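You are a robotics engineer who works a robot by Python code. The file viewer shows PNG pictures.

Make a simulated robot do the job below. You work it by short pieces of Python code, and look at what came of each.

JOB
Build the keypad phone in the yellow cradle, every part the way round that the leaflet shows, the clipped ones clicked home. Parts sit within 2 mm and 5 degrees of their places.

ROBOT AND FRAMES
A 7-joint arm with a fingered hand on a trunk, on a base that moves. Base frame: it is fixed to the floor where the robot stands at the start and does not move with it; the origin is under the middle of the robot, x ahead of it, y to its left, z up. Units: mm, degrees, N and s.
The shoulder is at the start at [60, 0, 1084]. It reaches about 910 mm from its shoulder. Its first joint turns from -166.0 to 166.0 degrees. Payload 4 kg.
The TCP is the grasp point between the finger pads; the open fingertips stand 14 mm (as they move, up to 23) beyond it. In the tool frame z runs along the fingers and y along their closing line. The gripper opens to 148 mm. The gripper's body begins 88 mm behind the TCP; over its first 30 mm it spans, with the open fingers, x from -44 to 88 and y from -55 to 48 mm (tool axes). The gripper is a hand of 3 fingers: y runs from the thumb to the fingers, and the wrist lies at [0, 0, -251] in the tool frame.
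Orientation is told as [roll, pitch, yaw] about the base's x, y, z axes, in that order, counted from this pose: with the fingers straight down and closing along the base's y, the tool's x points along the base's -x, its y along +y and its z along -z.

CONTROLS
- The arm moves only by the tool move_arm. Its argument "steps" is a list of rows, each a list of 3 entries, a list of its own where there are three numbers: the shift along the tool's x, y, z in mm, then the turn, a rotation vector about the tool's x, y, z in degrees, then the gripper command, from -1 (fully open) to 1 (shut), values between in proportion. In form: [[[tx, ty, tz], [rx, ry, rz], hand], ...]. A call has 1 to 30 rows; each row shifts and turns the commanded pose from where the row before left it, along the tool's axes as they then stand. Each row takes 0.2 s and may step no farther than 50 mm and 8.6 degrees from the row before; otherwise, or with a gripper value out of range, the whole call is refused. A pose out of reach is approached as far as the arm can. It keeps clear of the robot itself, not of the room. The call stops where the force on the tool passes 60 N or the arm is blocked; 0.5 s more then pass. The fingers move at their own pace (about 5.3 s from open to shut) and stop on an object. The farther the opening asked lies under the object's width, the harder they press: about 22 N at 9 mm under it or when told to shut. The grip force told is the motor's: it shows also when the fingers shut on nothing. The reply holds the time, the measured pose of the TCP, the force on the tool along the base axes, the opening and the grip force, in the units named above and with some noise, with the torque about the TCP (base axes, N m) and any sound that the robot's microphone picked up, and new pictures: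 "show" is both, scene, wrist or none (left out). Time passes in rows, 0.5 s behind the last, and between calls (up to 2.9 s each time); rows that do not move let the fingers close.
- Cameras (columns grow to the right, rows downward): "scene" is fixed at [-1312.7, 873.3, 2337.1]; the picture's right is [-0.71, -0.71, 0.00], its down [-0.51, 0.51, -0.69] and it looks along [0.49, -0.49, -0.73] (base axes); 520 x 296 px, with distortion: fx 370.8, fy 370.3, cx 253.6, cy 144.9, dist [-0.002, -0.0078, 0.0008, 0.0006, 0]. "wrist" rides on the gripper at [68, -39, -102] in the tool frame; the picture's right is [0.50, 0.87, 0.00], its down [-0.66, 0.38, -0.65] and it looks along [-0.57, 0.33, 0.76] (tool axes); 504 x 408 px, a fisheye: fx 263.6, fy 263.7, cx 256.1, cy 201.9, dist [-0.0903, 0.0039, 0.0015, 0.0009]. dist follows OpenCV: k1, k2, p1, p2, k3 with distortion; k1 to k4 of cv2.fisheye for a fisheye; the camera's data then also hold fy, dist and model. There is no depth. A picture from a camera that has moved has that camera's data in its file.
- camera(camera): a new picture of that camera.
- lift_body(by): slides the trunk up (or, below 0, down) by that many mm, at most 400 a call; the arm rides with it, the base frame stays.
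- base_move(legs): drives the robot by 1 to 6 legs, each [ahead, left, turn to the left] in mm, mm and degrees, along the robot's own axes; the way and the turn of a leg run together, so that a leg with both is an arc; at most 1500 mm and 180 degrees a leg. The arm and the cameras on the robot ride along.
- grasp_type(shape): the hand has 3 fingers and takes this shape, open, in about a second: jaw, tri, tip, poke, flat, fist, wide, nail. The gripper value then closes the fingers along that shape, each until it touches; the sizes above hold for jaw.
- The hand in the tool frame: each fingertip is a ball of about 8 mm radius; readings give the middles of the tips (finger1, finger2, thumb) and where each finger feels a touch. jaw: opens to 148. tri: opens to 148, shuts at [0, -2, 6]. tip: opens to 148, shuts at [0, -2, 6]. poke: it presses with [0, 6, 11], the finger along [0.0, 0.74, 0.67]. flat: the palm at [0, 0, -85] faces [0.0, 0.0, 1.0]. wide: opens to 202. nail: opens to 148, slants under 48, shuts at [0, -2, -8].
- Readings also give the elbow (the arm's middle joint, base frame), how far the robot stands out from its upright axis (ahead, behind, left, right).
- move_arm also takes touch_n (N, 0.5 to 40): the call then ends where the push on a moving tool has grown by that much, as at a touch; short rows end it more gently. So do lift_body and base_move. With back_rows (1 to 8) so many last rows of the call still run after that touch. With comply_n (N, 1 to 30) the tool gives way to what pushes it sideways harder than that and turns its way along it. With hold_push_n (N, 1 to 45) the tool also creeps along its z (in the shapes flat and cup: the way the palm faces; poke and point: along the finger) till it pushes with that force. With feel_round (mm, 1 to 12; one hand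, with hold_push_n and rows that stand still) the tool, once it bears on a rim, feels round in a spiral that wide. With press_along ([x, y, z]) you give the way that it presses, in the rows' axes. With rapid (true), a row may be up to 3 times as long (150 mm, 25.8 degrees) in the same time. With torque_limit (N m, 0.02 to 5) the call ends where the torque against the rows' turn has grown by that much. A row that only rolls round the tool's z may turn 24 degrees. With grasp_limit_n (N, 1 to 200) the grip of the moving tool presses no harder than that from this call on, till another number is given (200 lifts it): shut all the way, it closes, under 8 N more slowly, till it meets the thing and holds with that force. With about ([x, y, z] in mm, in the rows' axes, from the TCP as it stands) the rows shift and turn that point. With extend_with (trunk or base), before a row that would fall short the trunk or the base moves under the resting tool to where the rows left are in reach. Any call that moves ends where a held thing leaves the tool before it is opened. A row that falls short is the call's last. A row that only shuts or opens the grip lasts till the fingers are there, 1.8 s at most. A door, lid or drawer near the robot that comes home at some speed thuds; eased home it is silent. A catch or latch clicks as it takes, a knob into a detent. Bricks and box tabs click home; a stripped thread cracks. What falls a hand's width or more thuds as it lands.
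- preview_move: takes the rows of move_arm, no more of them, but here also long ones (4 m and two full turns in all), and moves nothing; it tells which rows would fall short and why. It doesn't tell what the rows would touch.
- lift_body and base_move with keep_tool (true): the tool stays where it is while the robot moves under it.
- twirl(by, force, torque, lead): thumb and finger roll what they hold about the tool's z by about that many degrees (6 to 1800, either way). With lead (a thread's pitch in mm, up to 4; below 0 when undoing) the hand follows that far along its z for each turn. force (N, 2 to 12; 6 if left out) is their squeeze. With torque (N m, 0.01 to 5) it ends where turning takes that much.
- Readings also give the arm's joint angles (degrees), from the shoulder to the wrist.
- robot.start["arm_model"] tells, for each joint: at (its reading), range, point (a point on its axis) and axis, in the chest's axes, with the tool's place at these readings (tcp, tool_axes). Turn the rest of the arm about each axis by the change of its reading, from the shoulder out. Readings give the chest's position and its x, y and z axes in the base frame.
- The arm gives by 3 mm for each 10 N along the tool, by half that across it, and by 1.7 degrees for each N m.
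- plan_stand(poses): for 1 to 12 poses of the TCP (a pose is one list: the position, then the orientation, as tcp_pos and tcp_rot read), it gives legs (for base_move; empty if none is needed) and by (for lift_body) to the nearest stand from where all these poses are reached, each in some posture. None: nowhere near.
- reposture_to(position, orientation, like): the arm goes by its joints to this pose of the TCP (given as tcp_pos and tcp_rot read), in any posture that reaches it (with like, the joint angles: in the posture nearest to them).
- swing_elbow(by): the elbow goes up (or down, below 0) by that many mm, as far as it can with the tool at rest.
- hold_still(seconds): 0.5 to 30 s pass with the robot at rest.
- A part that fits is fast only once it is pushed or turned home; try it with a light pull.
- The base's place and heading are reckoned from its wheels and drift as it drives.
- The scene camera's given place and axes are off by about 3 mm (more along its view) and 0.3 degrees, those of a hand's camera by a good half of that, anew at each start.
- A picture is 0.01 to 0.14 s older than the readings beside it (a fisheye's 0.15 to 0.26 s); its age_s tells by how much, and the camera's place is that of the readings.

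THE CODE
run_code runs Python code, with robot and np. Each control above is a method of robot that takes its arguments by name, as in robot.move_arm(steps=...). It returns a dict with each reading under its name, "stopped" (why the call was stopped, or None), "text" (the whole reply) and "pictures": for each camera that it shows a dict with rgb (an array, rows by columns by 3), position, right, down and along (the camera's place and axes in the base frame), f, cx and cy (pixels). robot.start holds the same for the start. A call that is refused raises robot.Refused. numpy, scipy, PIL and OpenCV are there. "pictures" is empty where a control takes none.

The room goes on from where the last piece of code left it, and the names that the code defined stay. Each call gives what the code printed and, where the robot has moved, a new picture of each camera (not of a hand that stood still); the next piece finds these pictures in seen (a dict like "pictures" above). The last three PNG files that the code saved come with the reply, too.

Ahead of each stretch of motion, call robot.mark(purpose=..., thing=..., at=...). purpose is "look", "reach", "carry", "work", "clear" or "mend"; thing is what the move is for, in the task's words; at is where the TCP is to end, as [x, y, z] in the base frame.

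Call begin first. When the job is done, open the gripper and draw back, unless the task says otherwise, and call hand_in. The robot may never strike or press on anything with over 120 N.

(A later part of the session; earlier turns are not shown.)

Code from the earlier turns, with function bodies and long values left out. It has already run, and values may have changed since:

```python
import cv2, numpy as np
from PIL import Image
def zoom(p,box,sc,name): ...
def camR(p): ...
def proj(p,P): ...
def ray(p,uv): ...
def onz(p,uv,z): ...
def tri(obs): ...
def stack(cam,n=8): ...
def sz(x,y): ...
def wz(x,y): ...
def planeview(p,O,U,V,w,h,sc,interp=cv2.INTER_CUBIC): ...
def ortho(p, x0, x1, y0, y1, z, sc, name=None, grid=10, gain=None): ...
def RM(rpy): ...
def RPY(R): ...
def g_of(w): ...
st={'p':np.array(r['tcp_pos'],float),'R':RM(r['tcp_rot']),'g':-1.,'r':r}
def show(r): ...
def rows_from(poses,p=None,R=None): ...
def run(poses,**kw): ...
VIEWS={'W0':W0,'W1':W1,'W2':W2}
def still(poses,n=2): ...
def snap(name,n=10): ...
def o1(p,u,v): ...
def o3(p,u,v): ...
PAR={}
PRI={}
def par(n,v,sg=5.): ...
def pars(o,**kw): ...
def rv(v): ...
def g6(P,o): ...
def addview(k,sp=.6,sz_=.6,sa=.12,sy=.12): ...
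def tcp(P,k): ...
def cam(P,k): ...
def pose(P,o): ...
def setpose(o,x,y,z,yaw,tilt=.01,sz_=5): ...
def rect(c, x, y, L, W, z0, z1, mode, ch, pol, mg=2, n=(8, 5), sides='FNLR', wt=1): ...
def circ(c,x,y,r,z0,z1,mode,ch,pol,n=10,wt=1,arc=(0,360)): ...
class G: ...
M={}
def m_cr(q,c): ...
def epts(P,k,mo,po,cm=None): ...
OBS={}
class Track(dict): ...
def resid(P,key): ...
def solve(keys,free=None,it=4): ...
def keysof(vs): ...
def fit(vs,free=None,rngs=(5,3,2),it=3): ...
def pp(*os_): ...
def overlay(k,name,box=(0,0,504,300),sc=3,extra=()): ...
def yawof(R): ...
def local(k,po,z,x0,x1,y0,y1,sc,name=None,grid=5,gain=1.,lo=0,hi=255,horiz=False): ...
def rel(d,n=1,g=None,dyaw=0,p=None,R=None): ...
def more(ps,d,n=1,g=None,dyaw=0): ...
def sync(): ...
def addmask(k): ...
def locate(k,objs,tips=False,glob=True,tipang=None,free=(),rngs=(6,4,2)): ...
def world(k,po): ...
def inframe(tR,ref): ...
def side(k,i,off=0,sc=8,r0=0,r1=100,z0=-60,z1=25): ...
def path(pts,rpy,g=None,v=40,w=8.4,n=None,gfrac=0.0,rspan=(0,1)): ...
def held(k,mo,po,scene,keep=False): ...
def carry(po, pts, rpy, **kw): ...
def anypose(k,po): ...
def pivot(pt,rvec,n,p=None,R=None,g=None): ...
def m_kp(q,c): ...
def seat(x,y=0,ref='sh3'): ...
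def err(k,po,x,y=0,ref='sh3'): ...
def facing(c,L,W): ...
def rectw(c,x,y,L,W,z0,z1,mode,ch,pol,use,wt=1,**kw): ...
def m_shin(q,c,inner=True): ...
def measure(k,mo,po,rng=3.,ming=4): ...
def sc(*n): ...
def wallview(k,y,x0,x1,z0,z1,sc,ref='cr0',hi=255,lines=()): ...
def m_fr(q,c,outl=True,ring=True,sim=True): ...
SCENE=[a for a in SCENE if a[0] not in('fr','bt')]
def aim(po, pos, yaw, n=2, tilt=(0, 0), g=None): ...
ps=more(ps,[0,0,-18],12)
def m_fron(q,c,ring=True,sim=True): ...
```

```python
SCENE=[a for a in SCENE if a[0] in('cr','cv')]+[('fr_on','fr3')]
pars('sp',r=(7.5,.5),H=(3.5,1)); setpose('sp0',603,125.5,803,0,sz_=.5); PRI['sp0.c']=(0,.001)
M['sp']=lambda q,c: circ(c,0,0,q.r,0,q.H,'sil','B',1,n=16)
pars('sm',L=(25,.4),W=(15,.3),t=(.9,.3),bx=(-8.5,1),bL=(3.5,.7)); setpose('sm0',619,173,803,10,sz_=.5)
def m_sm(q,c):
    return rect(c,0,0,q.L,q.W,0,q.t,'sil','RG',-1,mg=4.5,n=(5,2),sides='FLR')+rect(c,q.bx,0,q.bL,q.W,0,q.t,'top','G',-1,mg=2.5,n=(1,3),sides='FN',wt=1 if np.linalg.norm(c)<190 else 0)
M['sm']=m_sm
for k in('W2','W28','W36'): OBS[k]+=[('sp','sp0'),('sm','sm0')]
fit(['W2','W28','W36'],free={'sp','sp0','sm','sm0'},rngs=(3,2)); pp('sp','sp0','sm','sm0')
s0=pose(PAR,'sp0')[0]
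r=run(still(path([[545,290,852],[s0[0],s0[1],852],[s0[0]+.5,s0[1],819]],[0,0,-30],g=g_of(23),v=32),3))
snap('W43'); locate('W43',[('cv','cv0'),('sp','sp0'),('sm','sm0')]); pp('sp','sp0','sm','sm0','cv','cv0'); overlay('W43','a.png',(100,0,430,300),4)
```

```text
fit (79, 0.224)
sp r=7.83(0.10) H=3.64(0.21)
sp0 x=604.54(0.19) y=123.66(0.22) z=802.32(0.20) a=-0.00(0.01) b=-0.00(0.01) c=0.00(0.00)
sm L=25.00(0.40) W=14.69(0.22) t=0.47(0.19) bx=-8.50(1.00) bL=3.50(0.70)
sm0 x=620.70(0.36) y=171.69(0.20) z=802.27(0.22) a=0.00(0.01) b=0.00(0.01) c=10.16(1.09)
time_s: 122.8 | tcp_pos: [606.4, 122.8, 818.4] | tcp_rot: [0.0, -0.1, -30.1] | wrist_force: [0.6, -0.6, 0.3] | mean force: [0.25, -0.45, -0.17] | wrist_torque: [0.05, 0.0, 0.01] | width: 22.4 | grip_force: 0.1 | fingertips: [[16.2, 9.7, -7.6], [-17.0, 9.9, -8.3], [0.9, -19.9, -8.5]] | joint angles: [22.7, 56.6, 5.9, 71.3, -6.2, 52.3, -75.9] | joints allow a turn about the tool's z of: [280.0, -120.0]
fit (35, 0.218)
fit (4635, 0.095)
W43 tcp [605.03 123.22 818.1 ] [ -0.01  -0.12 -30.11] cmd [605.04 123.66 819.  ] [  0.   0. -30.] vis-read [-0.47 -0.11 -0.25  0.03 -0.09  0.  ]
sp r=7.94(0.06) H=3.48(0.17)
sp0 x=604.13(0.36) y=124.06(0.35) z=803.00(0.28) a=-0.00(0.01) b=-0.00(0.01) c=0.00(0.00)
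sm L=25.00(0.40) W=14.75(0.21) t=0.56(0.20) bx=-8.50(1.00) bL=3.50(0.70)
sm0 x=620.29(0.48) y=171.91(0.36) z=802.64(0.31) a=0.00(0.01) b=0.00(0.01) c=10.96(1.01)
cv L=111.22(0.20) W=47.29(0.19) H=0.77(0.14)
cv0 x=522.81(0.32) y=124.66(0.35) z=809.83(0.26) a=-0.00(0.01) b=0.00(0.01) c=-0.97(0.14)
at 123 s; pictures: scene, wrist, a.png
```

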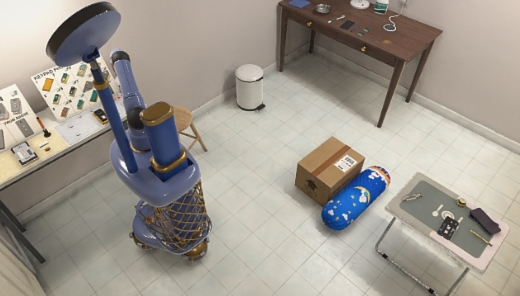

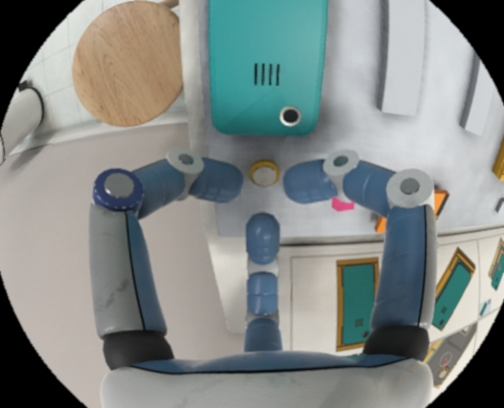

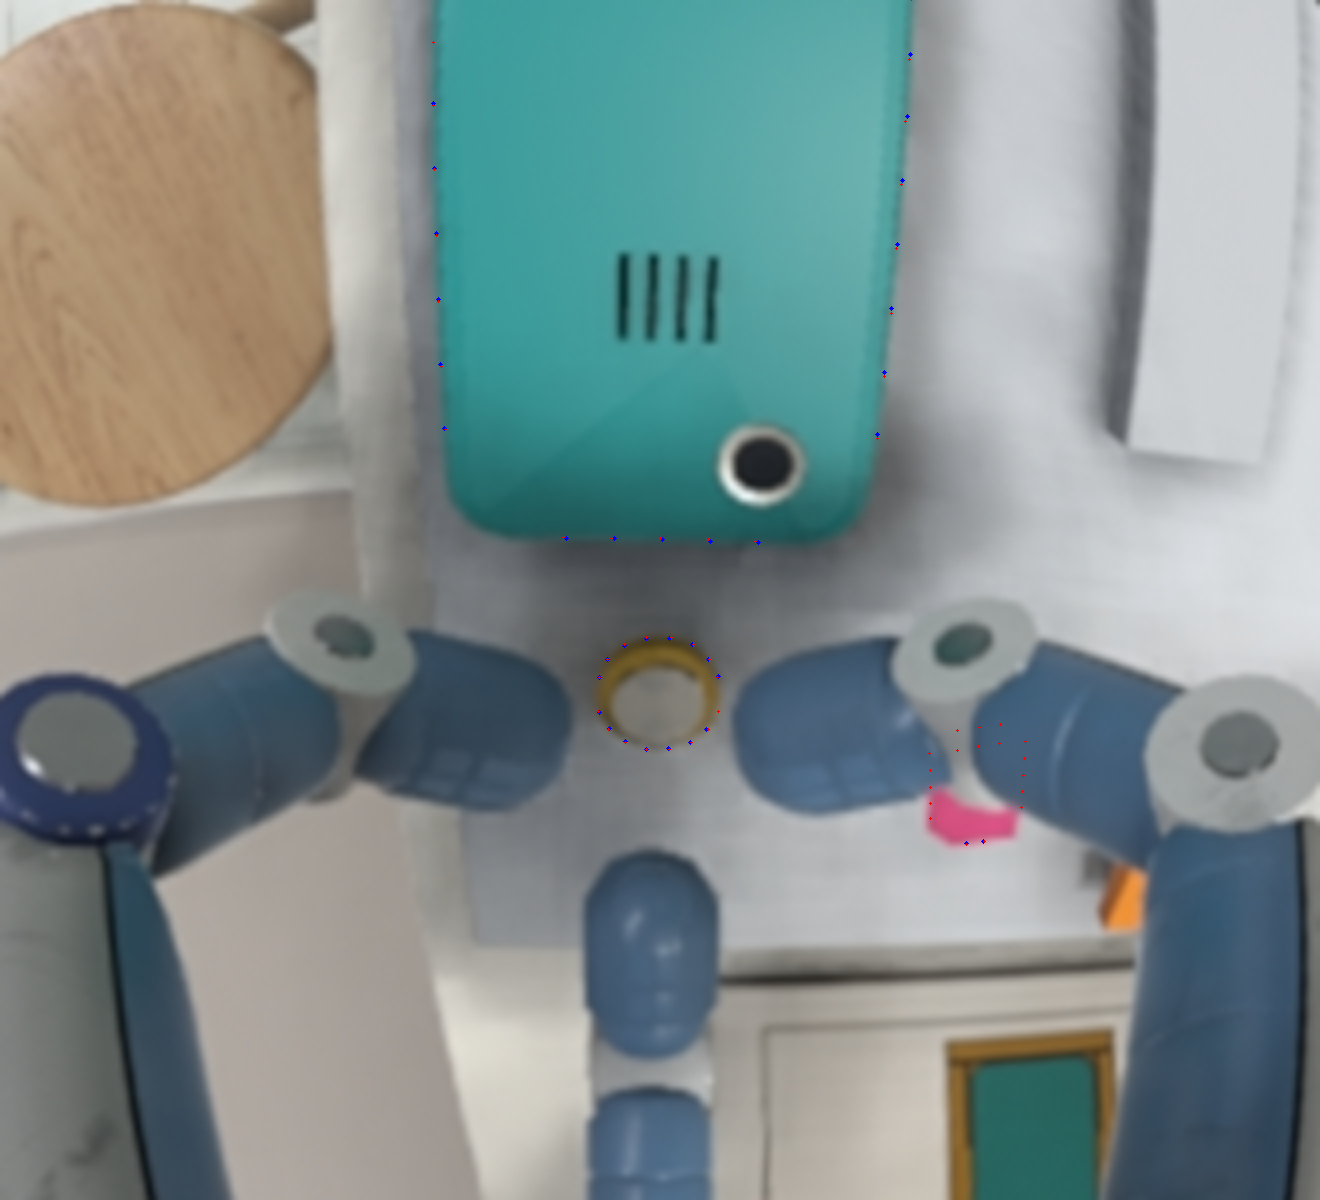

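```python
s0=pose(PAR,'sp0')[0]
ps=path([[s0[0]+.6,s0[1],807.5]],[0,0,-30],n=3); ps=more(ps,[0,0,-8],8)
r=run(ps,touch_n=3)
r=run(rel([0,0,0],3,g=1),hold_push_n=3,grasp_limit_n=5)
snap('W44'); zoom(VIEWS['W44'],(190,120,340,260),8,'a.png')
```

```text
time_s: 125.4 | tcp_pos: [606.2, 122.8, 803.0] | tcp_rot: [0.1, 0.0, -29.6] | wrist_force: [-0.5, -0.7, 0.4] | wrist_torque: [0.03, 0.03, -0.02] | width: 23.0 | grip_force: 0.0 | fingertips: [[16.2, 9.7, -7.6], [-17.0, 9.9, -8.3], [0.0, -18.9, -9.6]] | touch: [[16.4, 9.2, -0.3], [-16.1, 9.0, -0.2], -] | joint angles: [22.7, 58.2, 5.9, 71.3, -6.5, 50.7, -76.1] | joints allow a turn about the tool's z of: [280.0, -120.0] | stopped in row 10: the force on the tool changed by as much as was asked; the commanded pose now lies on the row's line, as far along as the tool got
time_s: 126.8 | tcp_pos: [604.2, 124.3, 803.0] | tcp_rot: [0.1, 0.0, -29.6] | wrist_force: [-1.3, 0.1, 3.7] | mean force: [0.2, 0.4, 2.4] | wrist_torque: [0.02, 0.0, 0.03] | width: 11.9 | grip_force: 4.4 | fingertips: [[11.5, 5.9, -8.4], [-12.0, 6.2, -10.1], [-0.3, -13.7, -9.1]] | touch: [[5.2, 3.7, -1.8], [-6.5, 3.9, -2.9], [-1.3, -7.7, -2.4]] | joint angles: [22.6, 58.2, 5.9, 71.4, -6.5, 50.7, -76.0] | joints allow a turn about the tool's z of: [280.0, -120.0]
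at 127 s; pictures: scene, wrist, a.png
```

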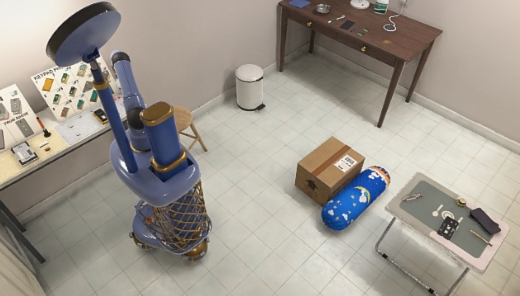

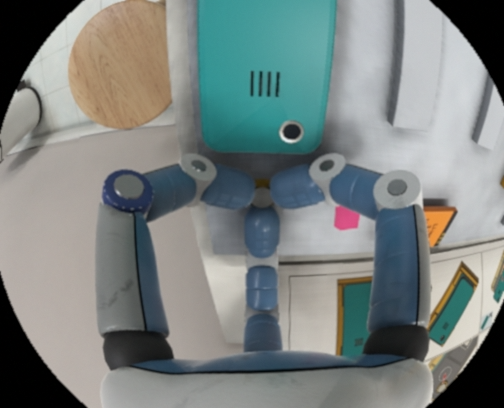

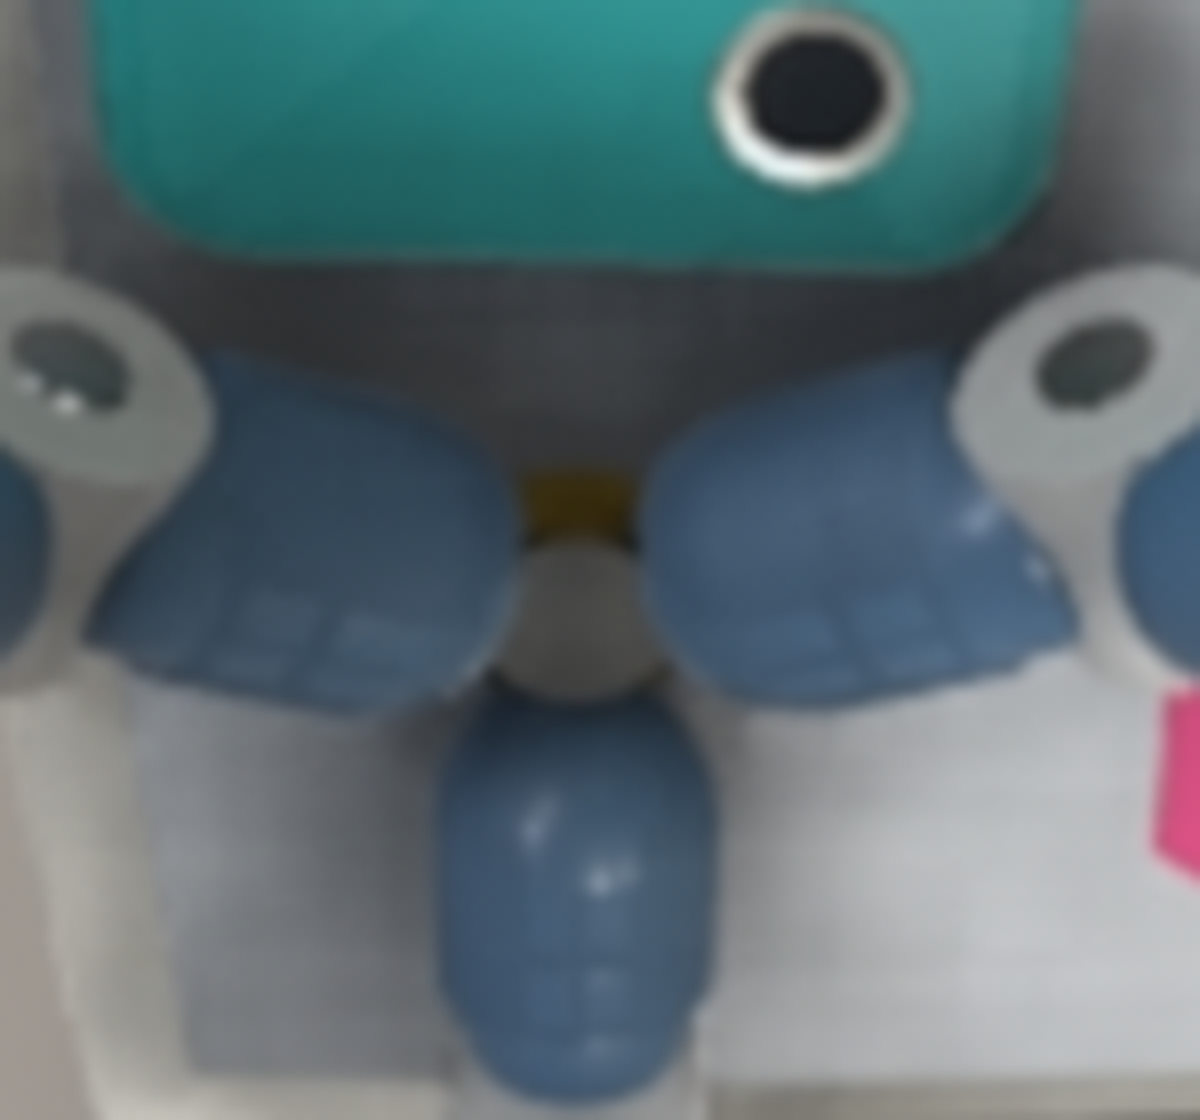

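```python
locate('W44',[('cv','cv0'),('sm','sm0')],glob=False); OBS.pop('W44')
tg=seat(PAR['fr.rx'],0,'fr3'); print(tg)
robot.mark(purpose="carry",thing="speaker",at=[float(tg[0]),float(tg[1]),826])
p0=st['p'].copy()
r=run(still(path([[p0[0],p0[1],830],[p0[0],p0[1],858],[tg[0],tg[1],858],[tg[0],tg[1],841]],[0,0,-30],v=19),3))
snap('W45')
if not r['stopped']:
    locate('W45',sc('cr','fr')); pp('fr3','fr','cr0'); overlay('W45','a.png',(130,0,390,260),5)
```

```text
fit (23, 0.081)
W44 tcp [604.63 124.98 802.6 ] [  0.09  -0.17 -29.64] cmd [604.2 124.3 803. ] [  0.1   0.  -29.6] vis-read [ 0.29 -0.08 -0.96  0.04 -0.12  0.02]
[555.27 344.37 820.14]
time_s: 130.6 | tcp_pos: [557.4, 345.3, 841.4] | tcp_rot: [0.0, 0.1, -30.3] | wrist_force: [-1.2, -0.3, 0.2] | mean force: [0.44, 0.34, -0.05] | wrist_torque: [0.0, 0.03, 0.03] | width: 11.3 | grip_force: 5.4 | fingertips: [[10.7, 6.0, -8.5], [-11.4, 5.6, -8.4], [0.7, -14.2, -7.8]] | touch: [[5.9, 3.9, -2.1], [-8.0, 3.2, -2.7], [-0.8, -9.4, -2.5]] | joint angles: [1.4, 42.5, 6.5, 95.8, -6.4, 42.1, -51.9] | joints allow a turn about the tool's z of: [270.0, -160.0]
fit (56, 0.335)
fit (4694, 0.097)
W45 tcp [555.67 344.63 840.55] [ -0.16   0.13 -30.32] cmd [555.27 344.37 841.  ] [  0.   0. -30.] vis-read [-0.85 -0.21 -0.61 -0.06  0.05 -0.07]
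fr3 x=529.11(0.20) y=344.07(0.19) z=819.06(0.34) a=0.54(0.42) b=0.27(0.20) c=-0.08(0.11)
fr L=110.76(0.18) W=47.02(0.16) H=8.41(0.21) rx=26.23(0.09) ro=10.23(0.04) ri=8.10(0.04) rz=3.77(0.14) hx=-23.91(0.07) hL=29.93(0.07) hW=19.99(0.06) hz=2.66(0.15) wL=20.19(0.11) wW=12.09(0.07) fz=1.96(0.15)
cr0 x=529.07(0.18) y=344.43(0.18) z=802.52(0.28) a=0.00(0.01) b=-0.01(0.01) c=-0.24(0.06)
at 131 s; pictures: scene, wrist, a.png
```

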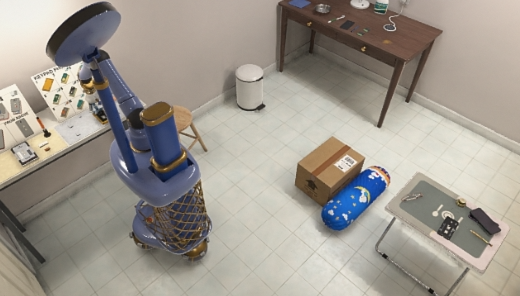

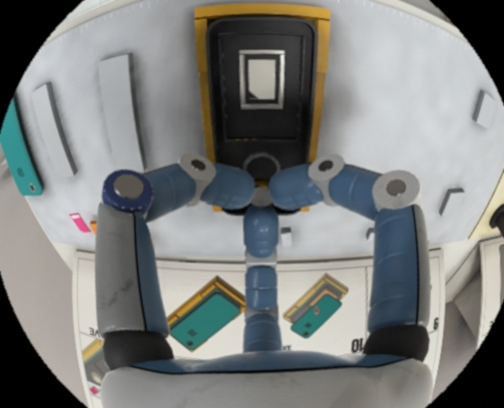

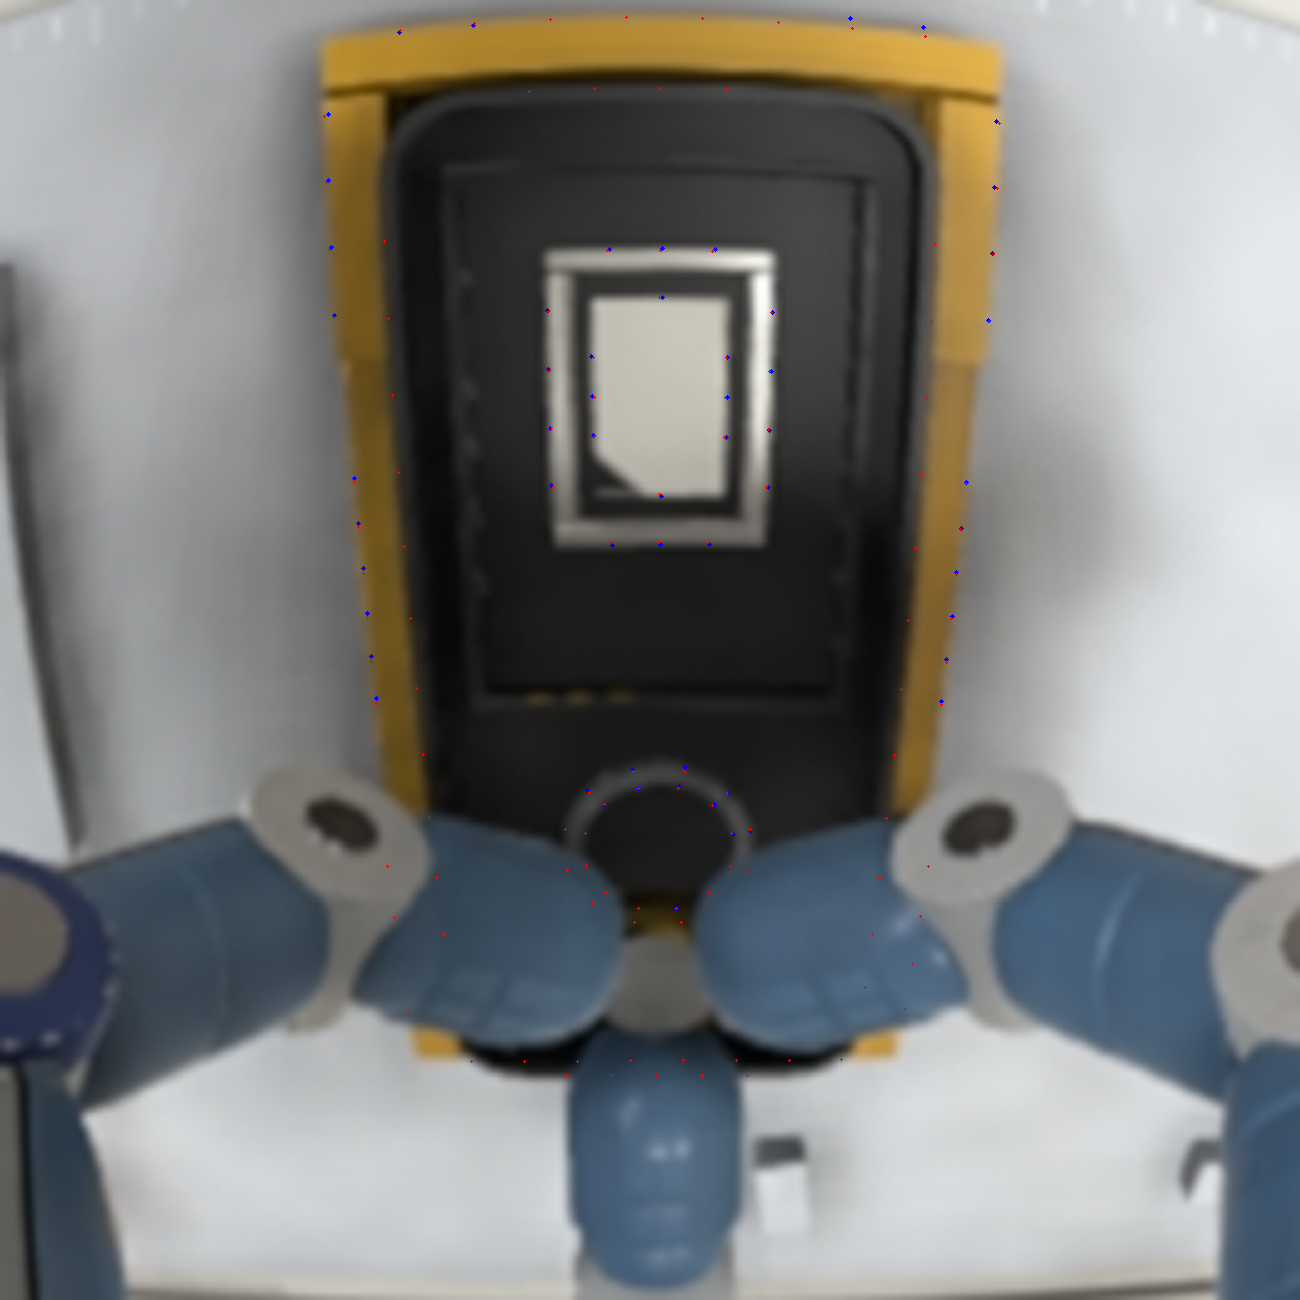

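```python
cm=cam(PAR,'W45')
for dz in(2.5,3.3,4): print(dz,onz(cm,np.array([[261.6,187],[261.6,206.3]]),st['t'][2]+dz)-st['t'])
off=onz(cm,np.array([[261.6,187],[261.6,206.3]]),st['t'][2]+3.3).mean(0)-st['t']; off2=st['R']@np.array([-.3,-.8,0]); print(off,off2)
off=(off+off2)/2
tg=seat(PAR['fr.rx'],0,'fr3'); print(tg)
ps=path([[tg[0]-off[0],tg[1]-off[1],830]],[0,0,-30.2],n=3); ps=more(ps,[0,0,-9],9)
r=run(ps,touch_n=2)
snap('W46'); locate('W46',sc('cr','fr')); print(st['t']+off,seat(PAR['fr.rx'],0,'fr3')); zoom(VIEWS['W46'],(190,120,340,260),8,'a.png')
```

```text
2.5 [[-3.98 -0.79  2.5 ]
 [ 8.09 -0.71  2.5 ]]
3.3 [[-4.59 -0.8   3.3 ]
 [ 7.38 -0.73  3.3 ]]
4 [[-5.13 -0.82  4.  ]
 [ 6.76 -0.74  4.  ]]
[ 1.39 -0.77  3.3 ] [-0.14 -0.84  0.  ]
[555.34 344.03 819.06]
time_s: 133.5 | tcp_pos: [555.6, 344.1, 824.8] | tcp_rot: [0.0, 0.1, -30.3] | wrist_force: [-0.3, 0.1, 1.5] | wrist_torque: [-0.06, 0.0, -0.01] | width: 11.7 | grip_force: 4.9 | fingertips: [[11.0, 6.0, -9.0], [-11.5, 5.1, -9.2], [0.7, -14.2, -7.8]] | touch: [[6.1, 3.2, -2.5], [-7.2, 2.1, -1.7], [-1.4, -11.8, -1.8]] | joint angles: [1.3, 44.4, 6.3, 95.8, -6.7, 40.2, -51.7] | joints allow a turn about the tool's z of: [270.0, -160.0] | stopped in row 12: the force on the tool changed by as much as was asked; the commanded pose now lies on the row's line, as far along as the tool got
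fit (45, 0.184)
fit (4736, 0.098)
W46 tcp [555.47 344.17 823.96] [ -0.08   0.16 -30.26] cmd [555.6 344.1 824.8] [ -0.    0.1 -30.3] vis-read [ 0.09 -0.31 -0.11 -0.01  0.11 -0.01]
[556.09 343.37 825.61] [555.32 344.09 818.96]
at 133 s; pictures: scene, wrist, a.png
```

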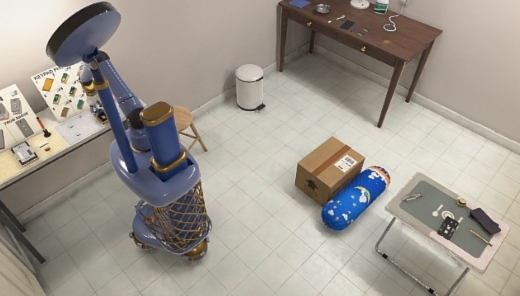

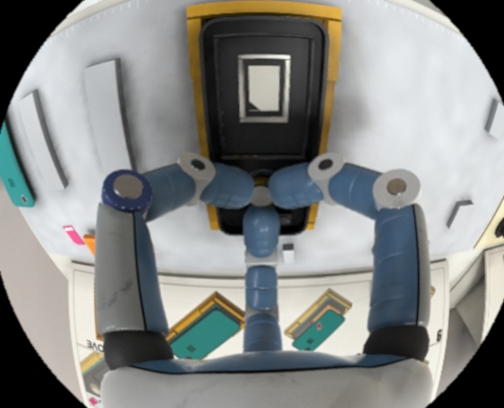

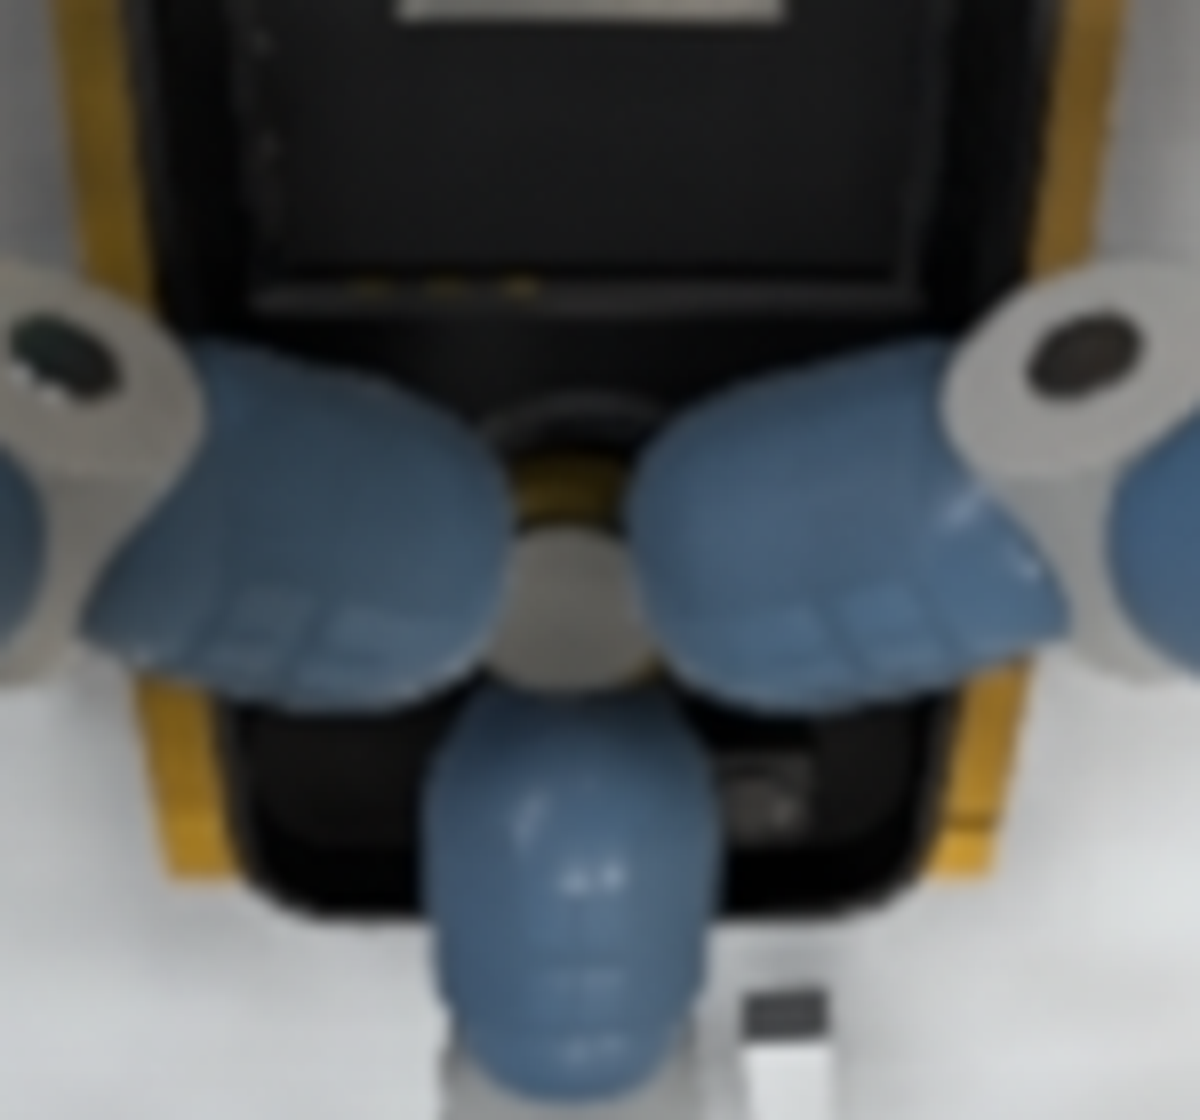

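```python
r=run(rel([-0.6,0.8,-0.2],1))
robot.mark(purpose="clear",thing="speaker",at=[555,345,840])
ps=rel([0,0,1.2],1,g=g_of(19)); ps=more(ps,[0,0,2.5],1); ps=more(ps,[0,0,11],3)
r=run(still(ps,2))
snap('W47'); tg=seat(PAR['fr.rx'],0,'fr3'); setpose('sp1',tg[0],tg[1],821,0,tilt=5,sz_=1); PRI['sp1.c']=(0,.001)
locate('W47',sc('cr','fr')); overlay('W47','a.png',(200,110,330,240),9,extra=[('sp','sp1')])
```

```text
time_s: 134.0 | tcp_pos: [554.4, 344.8, 824.8] | tcp_rot: [0.0, 0.1, -30.3] | wrist_force: [0.0, 0.7, -1.0] | wrist_torque: [-0.01, 0.0, 0.03] | width: 11.6 | grip_force: 5.5 | fingertips: [[11.0, 6.0, -9.0], [-11.7, 5.0, -9.0], [0.7, -14.2, -7.8]] | touch: [[6.7, 2.9, -2.0], [-6.8, 3.2, -2.0], [-1.3, -10.6, -1.4]] | joint angles: [1.2, 44.3, 6.3, 96.0, -6.7, 40.1, -51.6] | joints allow a turn about the tool's z of: [270.0, -160.0]
time_s: 135.5 | tcp_pos: [556.1, 344.9, 838.1] | tcp_rot: [0.0, 0.1, -30.3] | wrist_force: [0.3, 0.6, -0.5] | mean force: [-0.2, -0.2, 0.03] | wrist_torque: [-0.03, -0.03, 0.01] | width: 19.4 | grip_force: 0.1 | fingertips: [[14.7, 7.8, -9.3], [-15.3, 9.1, -7.9], [-0.2, -16.8, -9.5]] | joint angles: [1.4, 42.7, 6.6, 96.0, -6.5, 41.7, -51.8] | joints allow a turn about the tool's z of: [270.0, -160.0]
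fit (57, 0.186)
fit (4789, 0.098)
W47 tcp [554.83 345.06 838.03] [ -0.02   0.08 -30.35] cmd [554.87 344.97 838.46] [ -0.08   0.16 -30.26] vis-read [-0.67  0.06  0.38 -0.01  0.03 -0.09]
at 136 s; pictures: scene, wrist, a.png
```

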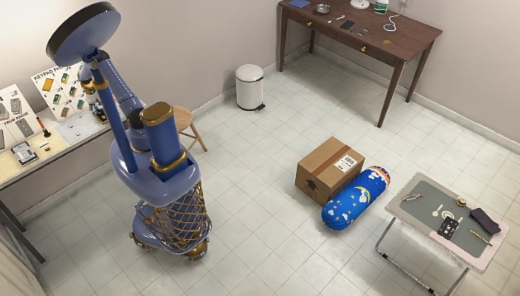

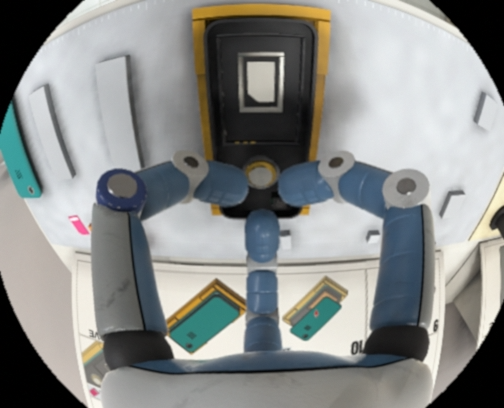

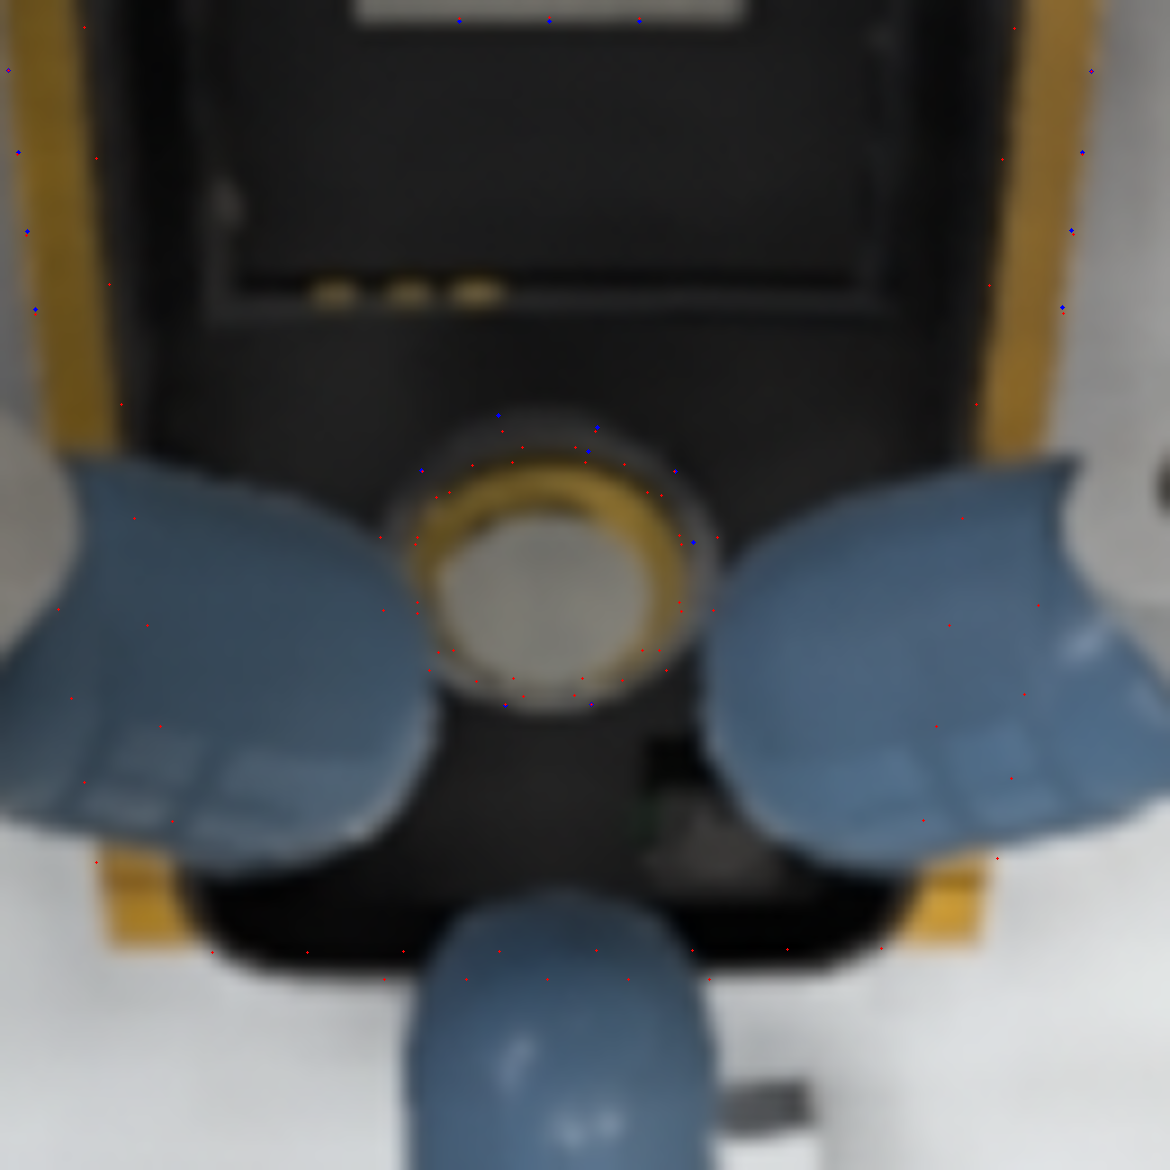

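```python
tg=seat(PAR['fr.rx'],0,'fr3')
robot.mark(purpose="work",thing="speaker",at=[float(tg[0]),float(tg[1]),824])
r=run(still(path([[tg[0],tg[1]+.5,829]],[0,0,-30.2],g=g_of(2),n=3),1),grasp_limit_n=200)
r=run(rel([0,0,-15],12),touch_n=16)
```

```text
time_s: 136.7 | tcp_pos: [557.0, 345.9, 829.2] | tcp_rot: [-0.1, 0.1, -29.8] | wrist_force: [0.4, 0.5, -0.1] | wrist_torque: [-0.03, 0.0, 0.0] | width: 0.0 | grip_force: 2.8 | fingertips: [[7.1, 4.3, -8.7], [-7.2, 4.0, -7.1], [0.0, -8.0, -8.1]] | joint angles: [1.4, 43.8, 6.6, 95.9, -6.8, 40.8, -52.1] | joints allow a turn about the tool's z of: [270.0, -160.0]
time_s: 139.4 | tcp_pos: [555.9, 344.5, 825.8] | tcp_rot: [0.3, -0.1, -29.6] | wrist_force: [0.1, -0.4, 2.4] | wrist_torque: [0.01, -0.02, 0.02] | width: 0.0 | grip_force: 21.7 | fingertips: [[4.5, 3.7, -8.5], [-5.3, 2.6, -8.6], [0.6, -5.8, -8.3]] | joint angles: [1.5, 44.1, 6.6, 96.2, -6.9, 39.9, -52.0] | joints allow a turn about the tool's z of: [270.0, -160.0] | stopped in row 11: the force on the tool changed by as much as was asked; the commanded pose now lies on the row's line, as far along as the tool got
at 139 s; pictures: scene, wrist
```

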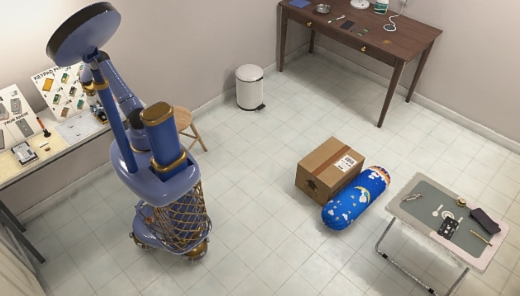

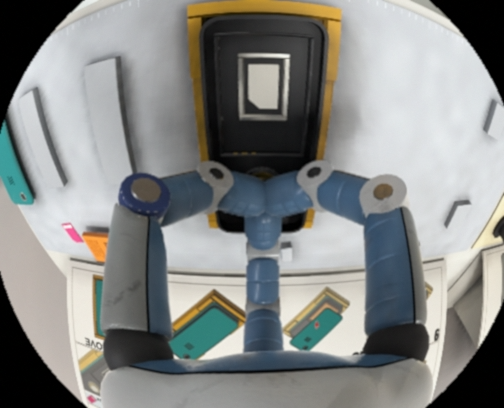

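```python
tg=seat(3.8,.6,'sm0'); yaw=PAR['sm0.c']-22
robot.mark(purpose="reach",thing="SIM card",at=[float(tg[0]),float(tg[1]),803])
p0=st['p'].copy()
r=run(still(path([[p0[0],p0[1],862],[tg[0],tg[1],858],[tg[0],tg[1],820]],[0,0,yaw],g=g_of(22),v=26,gfrac=0.08),3))
snap('W48'); locate('W48',[('cv','cv0'),('sm','sm0')]); pp('sm','sm0','cv0'); overlay('W48','a.png',(150,60,450,300),5,extra=[('bt','bt0')])
```

```text
time_s: 142.1 | tcp_pos: [622.5, 171.1, 819.0] | tcp_rot: [-0.5, 0.2, -11.5] | wrist_force: [0.1, 0.1, 0.3] | mean force: [-0.04, -0.22, 0.07] | wrist_torque: [0.01, 0.01, -0.02] | width: 21.6 | grip_force: 0.0 | fingertips: [[15.7, 9.7, -8.4], [-16.2, 10.2, -8.2], [0.0, -19.0, -7.7]] | joint angles: [20.3, 57.3, 11.0, 70.6, -12.0, 53.2, -85.8] | joints allow a turn about the tool's z of: [290.0, -100.0]
fit (28, 0.212)
fit (4813, 0.099)
W48 tcp [621.43 172.31 818.25] [ -0.44   0.09 -11.53] cmd [623.93 173.27 820.  ] [  0.     0.   -11.16] vis-read [-0.28  0.1  -0.34  0.05 -0.06 -0.01]
sm L=25.02(0.39) W=14.82(0.10) t=0.53(0.16) bx=-8.76(0.23) bL=3.22(0.12)
sm0 x=620.25(0.41) y=171.96(0.30) z=802.68(0.27) a=0.00(0.01) b=0.00(0.01) c=9.33(0.53)
cv0 x=522.99(0.30) y=124.65(0.32) z=809.71(0.25) a=-0.00(0.01) b=0.00(0.01) c=-0.97(0.13)
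at 142 s; pictures: scene, wrist, a.png
```

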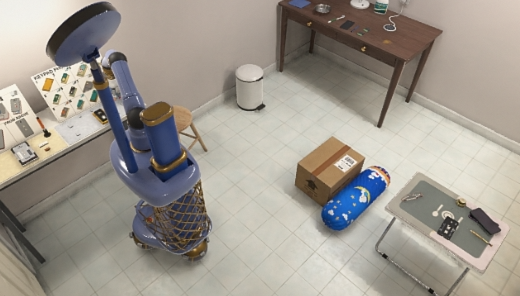

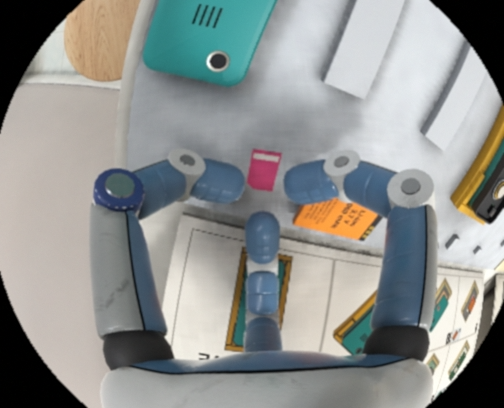

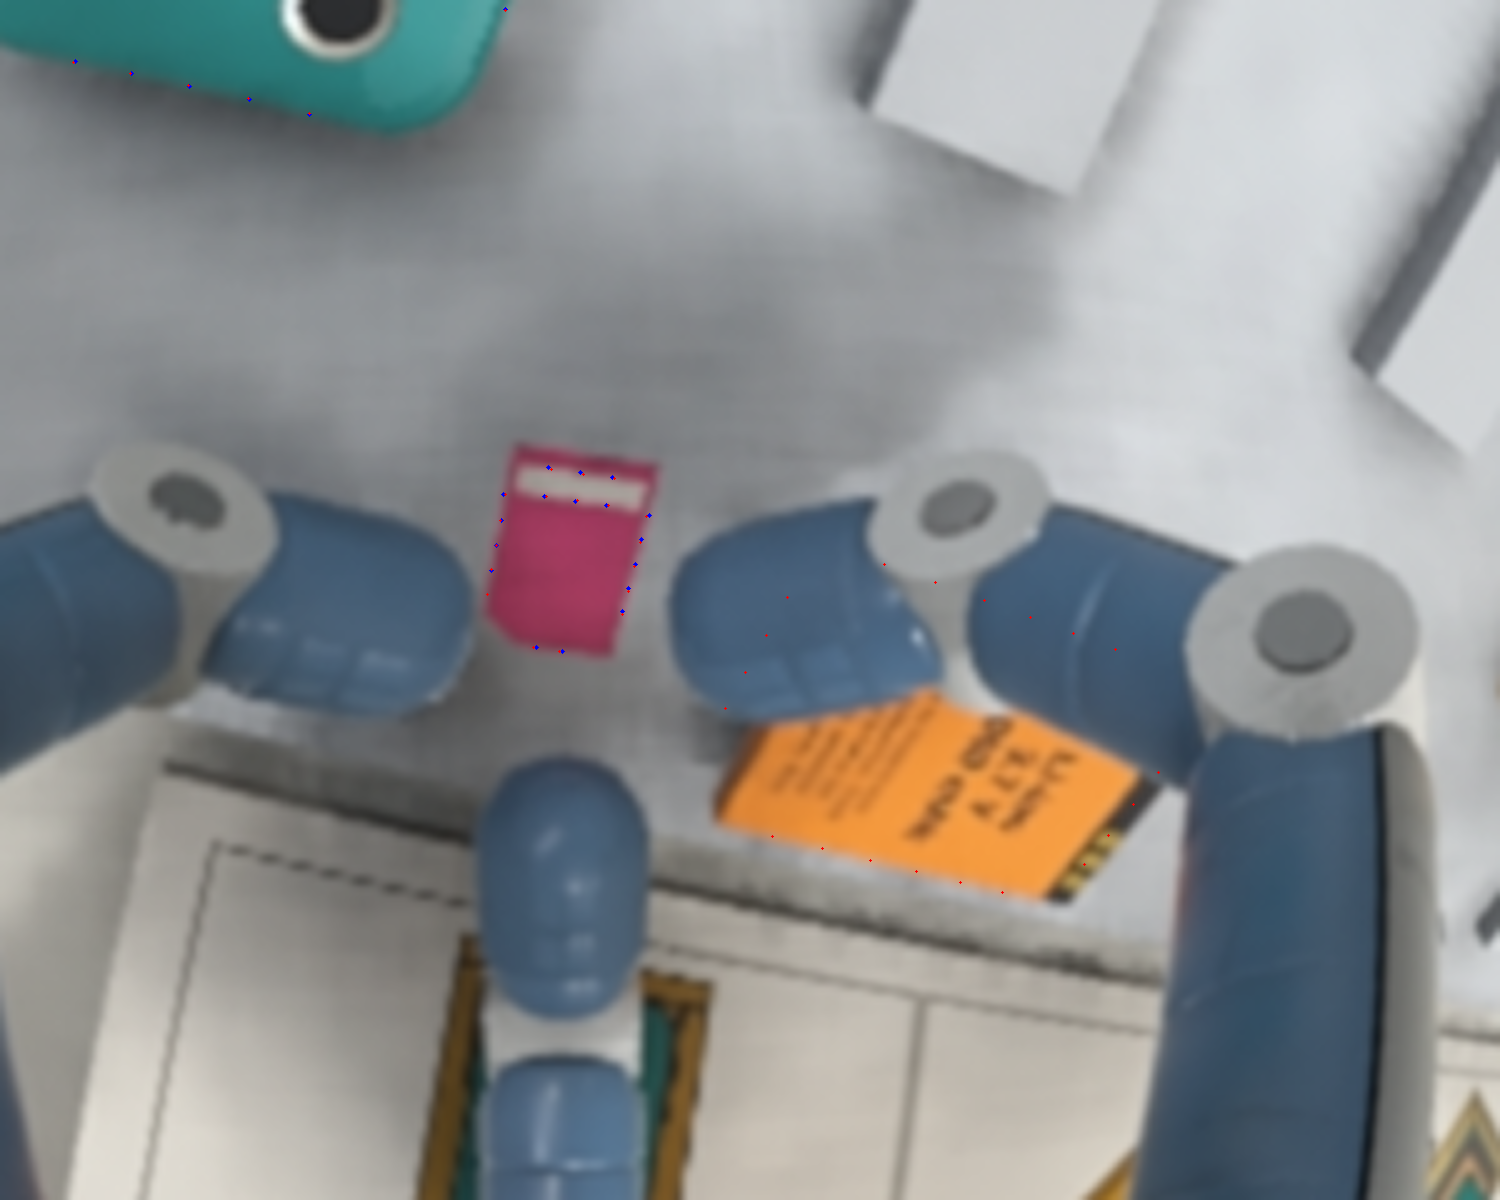

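```python
pars('bt',L=(53,1.5),W=(34,1),H=(5,1.5),e=(5.5,1.5)); setpose('bt0',627,223.3,808.8,89.5,sz_=.6)
def m_bt(q,c):
    f=facing(c,q.L,q.W); b=''.join(a for a in'FNLR' if a not in f)
    return rect(c,-q.e/2,0,q.L-q.e,q.W,0,q.H,'sil','RB',-1,mg=4,n=(7,5),sides='NLR')+rect(c,-q.e/2,0,q.L-q.e,q.W,0,q.H,'top','R',-1,mg=3,n=(7,5),sides='F')+rectw(c,-q.e/2,0,q.L-q.e,q.W,0,q.H,'top','R',-1,f,wt=.5,mg=4,n=(7,5),sides='NLR')+rectw(c,0,0,q.L,q.W,0,q.H,'top','B',1,b,mg=4,n=(7,5),sides='F')
M['bt']=m_bt
M['sm']=lambda q,c: m_sm(q,c)+rect(c,0,0,q.L,q.W,0,q.t,'sil','G',1,mg=3,n=(5,3),sides='N',wt=.7 if np.linalg.norm(c)<170 else 0)
for k in('W2','W3','W6','W16','W27','W28','W41','W42','W48'): OBS[k].append(('bt','bt0'))
fit(list(OBS),free={'bt','bt0'},rngs=(3,2)); fit(list(OBS),rngs=(2,)); pp('bt','bt0','sm','sm0'); st['t'],st['Rt']=tcp(PAR,'W48'); sync()
tg=seat(3.8,.6,'sm0'); cn=seat(-PAR['bt.L']/2,PAR['bt.W']/2,'bt0'); d=cn-tg; print(tg,cn,np.hypot(d[0],d[1]),np.degrees(np.arctan2(d[1],d[0])))
overlay('W48','a.png',(230,130,400,260),8)
```

```text
fit (199, 0.204)
fit (5014, 0.102)
bt L=52.59(1.06) W=33.74(0.14) H=3.72(0.13) e=5.89(1.06)
bt0 x=627.11(0.28) y=223.59(0.60) z=809.44(0.25) a=-0.00(0.01) b=0.00(0.01) c=89.83(0.20)
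sm L=25.00(0.18) W=14.88(0.10) t=0.49(0.16) bx=-8.71(0.11) bL=3.22(0.12)
sm0 x=620.71(0.31) y=171.89(0.30) z=802.52(0.25) a=0.00(0.01) b=0.00(0.01) c=9.10(0.52)
[624.36 173.08 802.52] [610.17 197.35 809.44] 28.112137415145583 120.33323233964319
at 142 s; pictures: a.png
```

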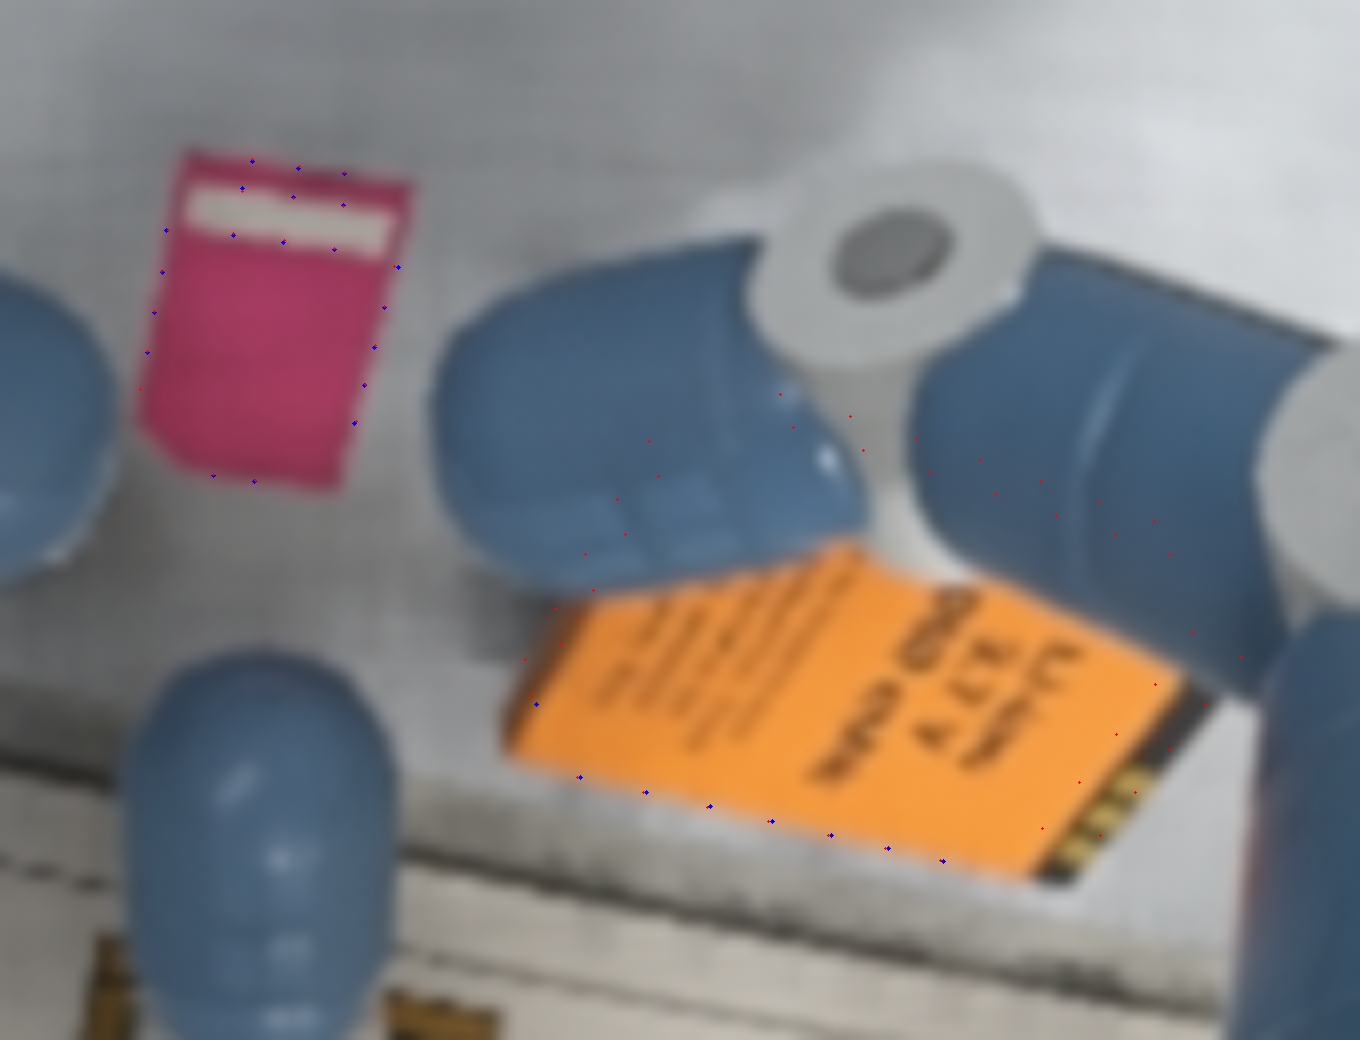

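```python
tg=seat(3.8,1.2,'sm0')
ps=path([[tg[0],tg[1],815],[tg[0],tg[1],807.5]],[0,0,-6],n=4); ps=more(ps,[0,0,-8],8)
r=run(ps,touch_n=3)
snap('W49'); locate('W49',[('cv','cv0'),('sm','sm0'),('bt','bt0')],glob=False); OBS.pop('W49'); print(tg); overlay('W49','a.png',(180,120,400,280),6,extra=[('sm','sm0'),('bt','bt0')])
```

```text
time_s: 145.2 | tcp_pos: [626.0, 173.2, 802.9] | tcp_rot: [0.0, -0.4, -5.6] | wrist_force: [-1.2, 0.4, -0.2] | wrist_torque: [-0.02, -0.03, 0.04] | width: 22.1 | grip_force: 0.1 | fingertips: [[15.7, 10.0, -9.2], [-16.2, 10.2, -8.2], [0.0, -19.0, -7.7]] | touch: [-, [-58.9, 29.7, -38.0], [-0.5, -18.0, 0.4]] | joint angles: [20.9, 59.3, 12.3, 70.2, -13.4, 51.5, -90.9] | joints allow a turn about the tool's z of: [300.0, -100.0] | stopped in row 12: the force on the tool changed by as much as was asked; the commanded pose now lies on the row's line, as far along as the tool got
fit (39, 0.14)
W49 tcp [624.92 173.98 802.37] [ 0.06 -0.52 -5.89] cmd [626.  173.2 802.9] [ 0.  -0.4 -5.6] vis-read [-0.3   0.66 -0.76  0.07 -0.03 -0.23]
[624.27 173.68 802.52]
at 145 s; pictures: scene, wrist, a.png
```

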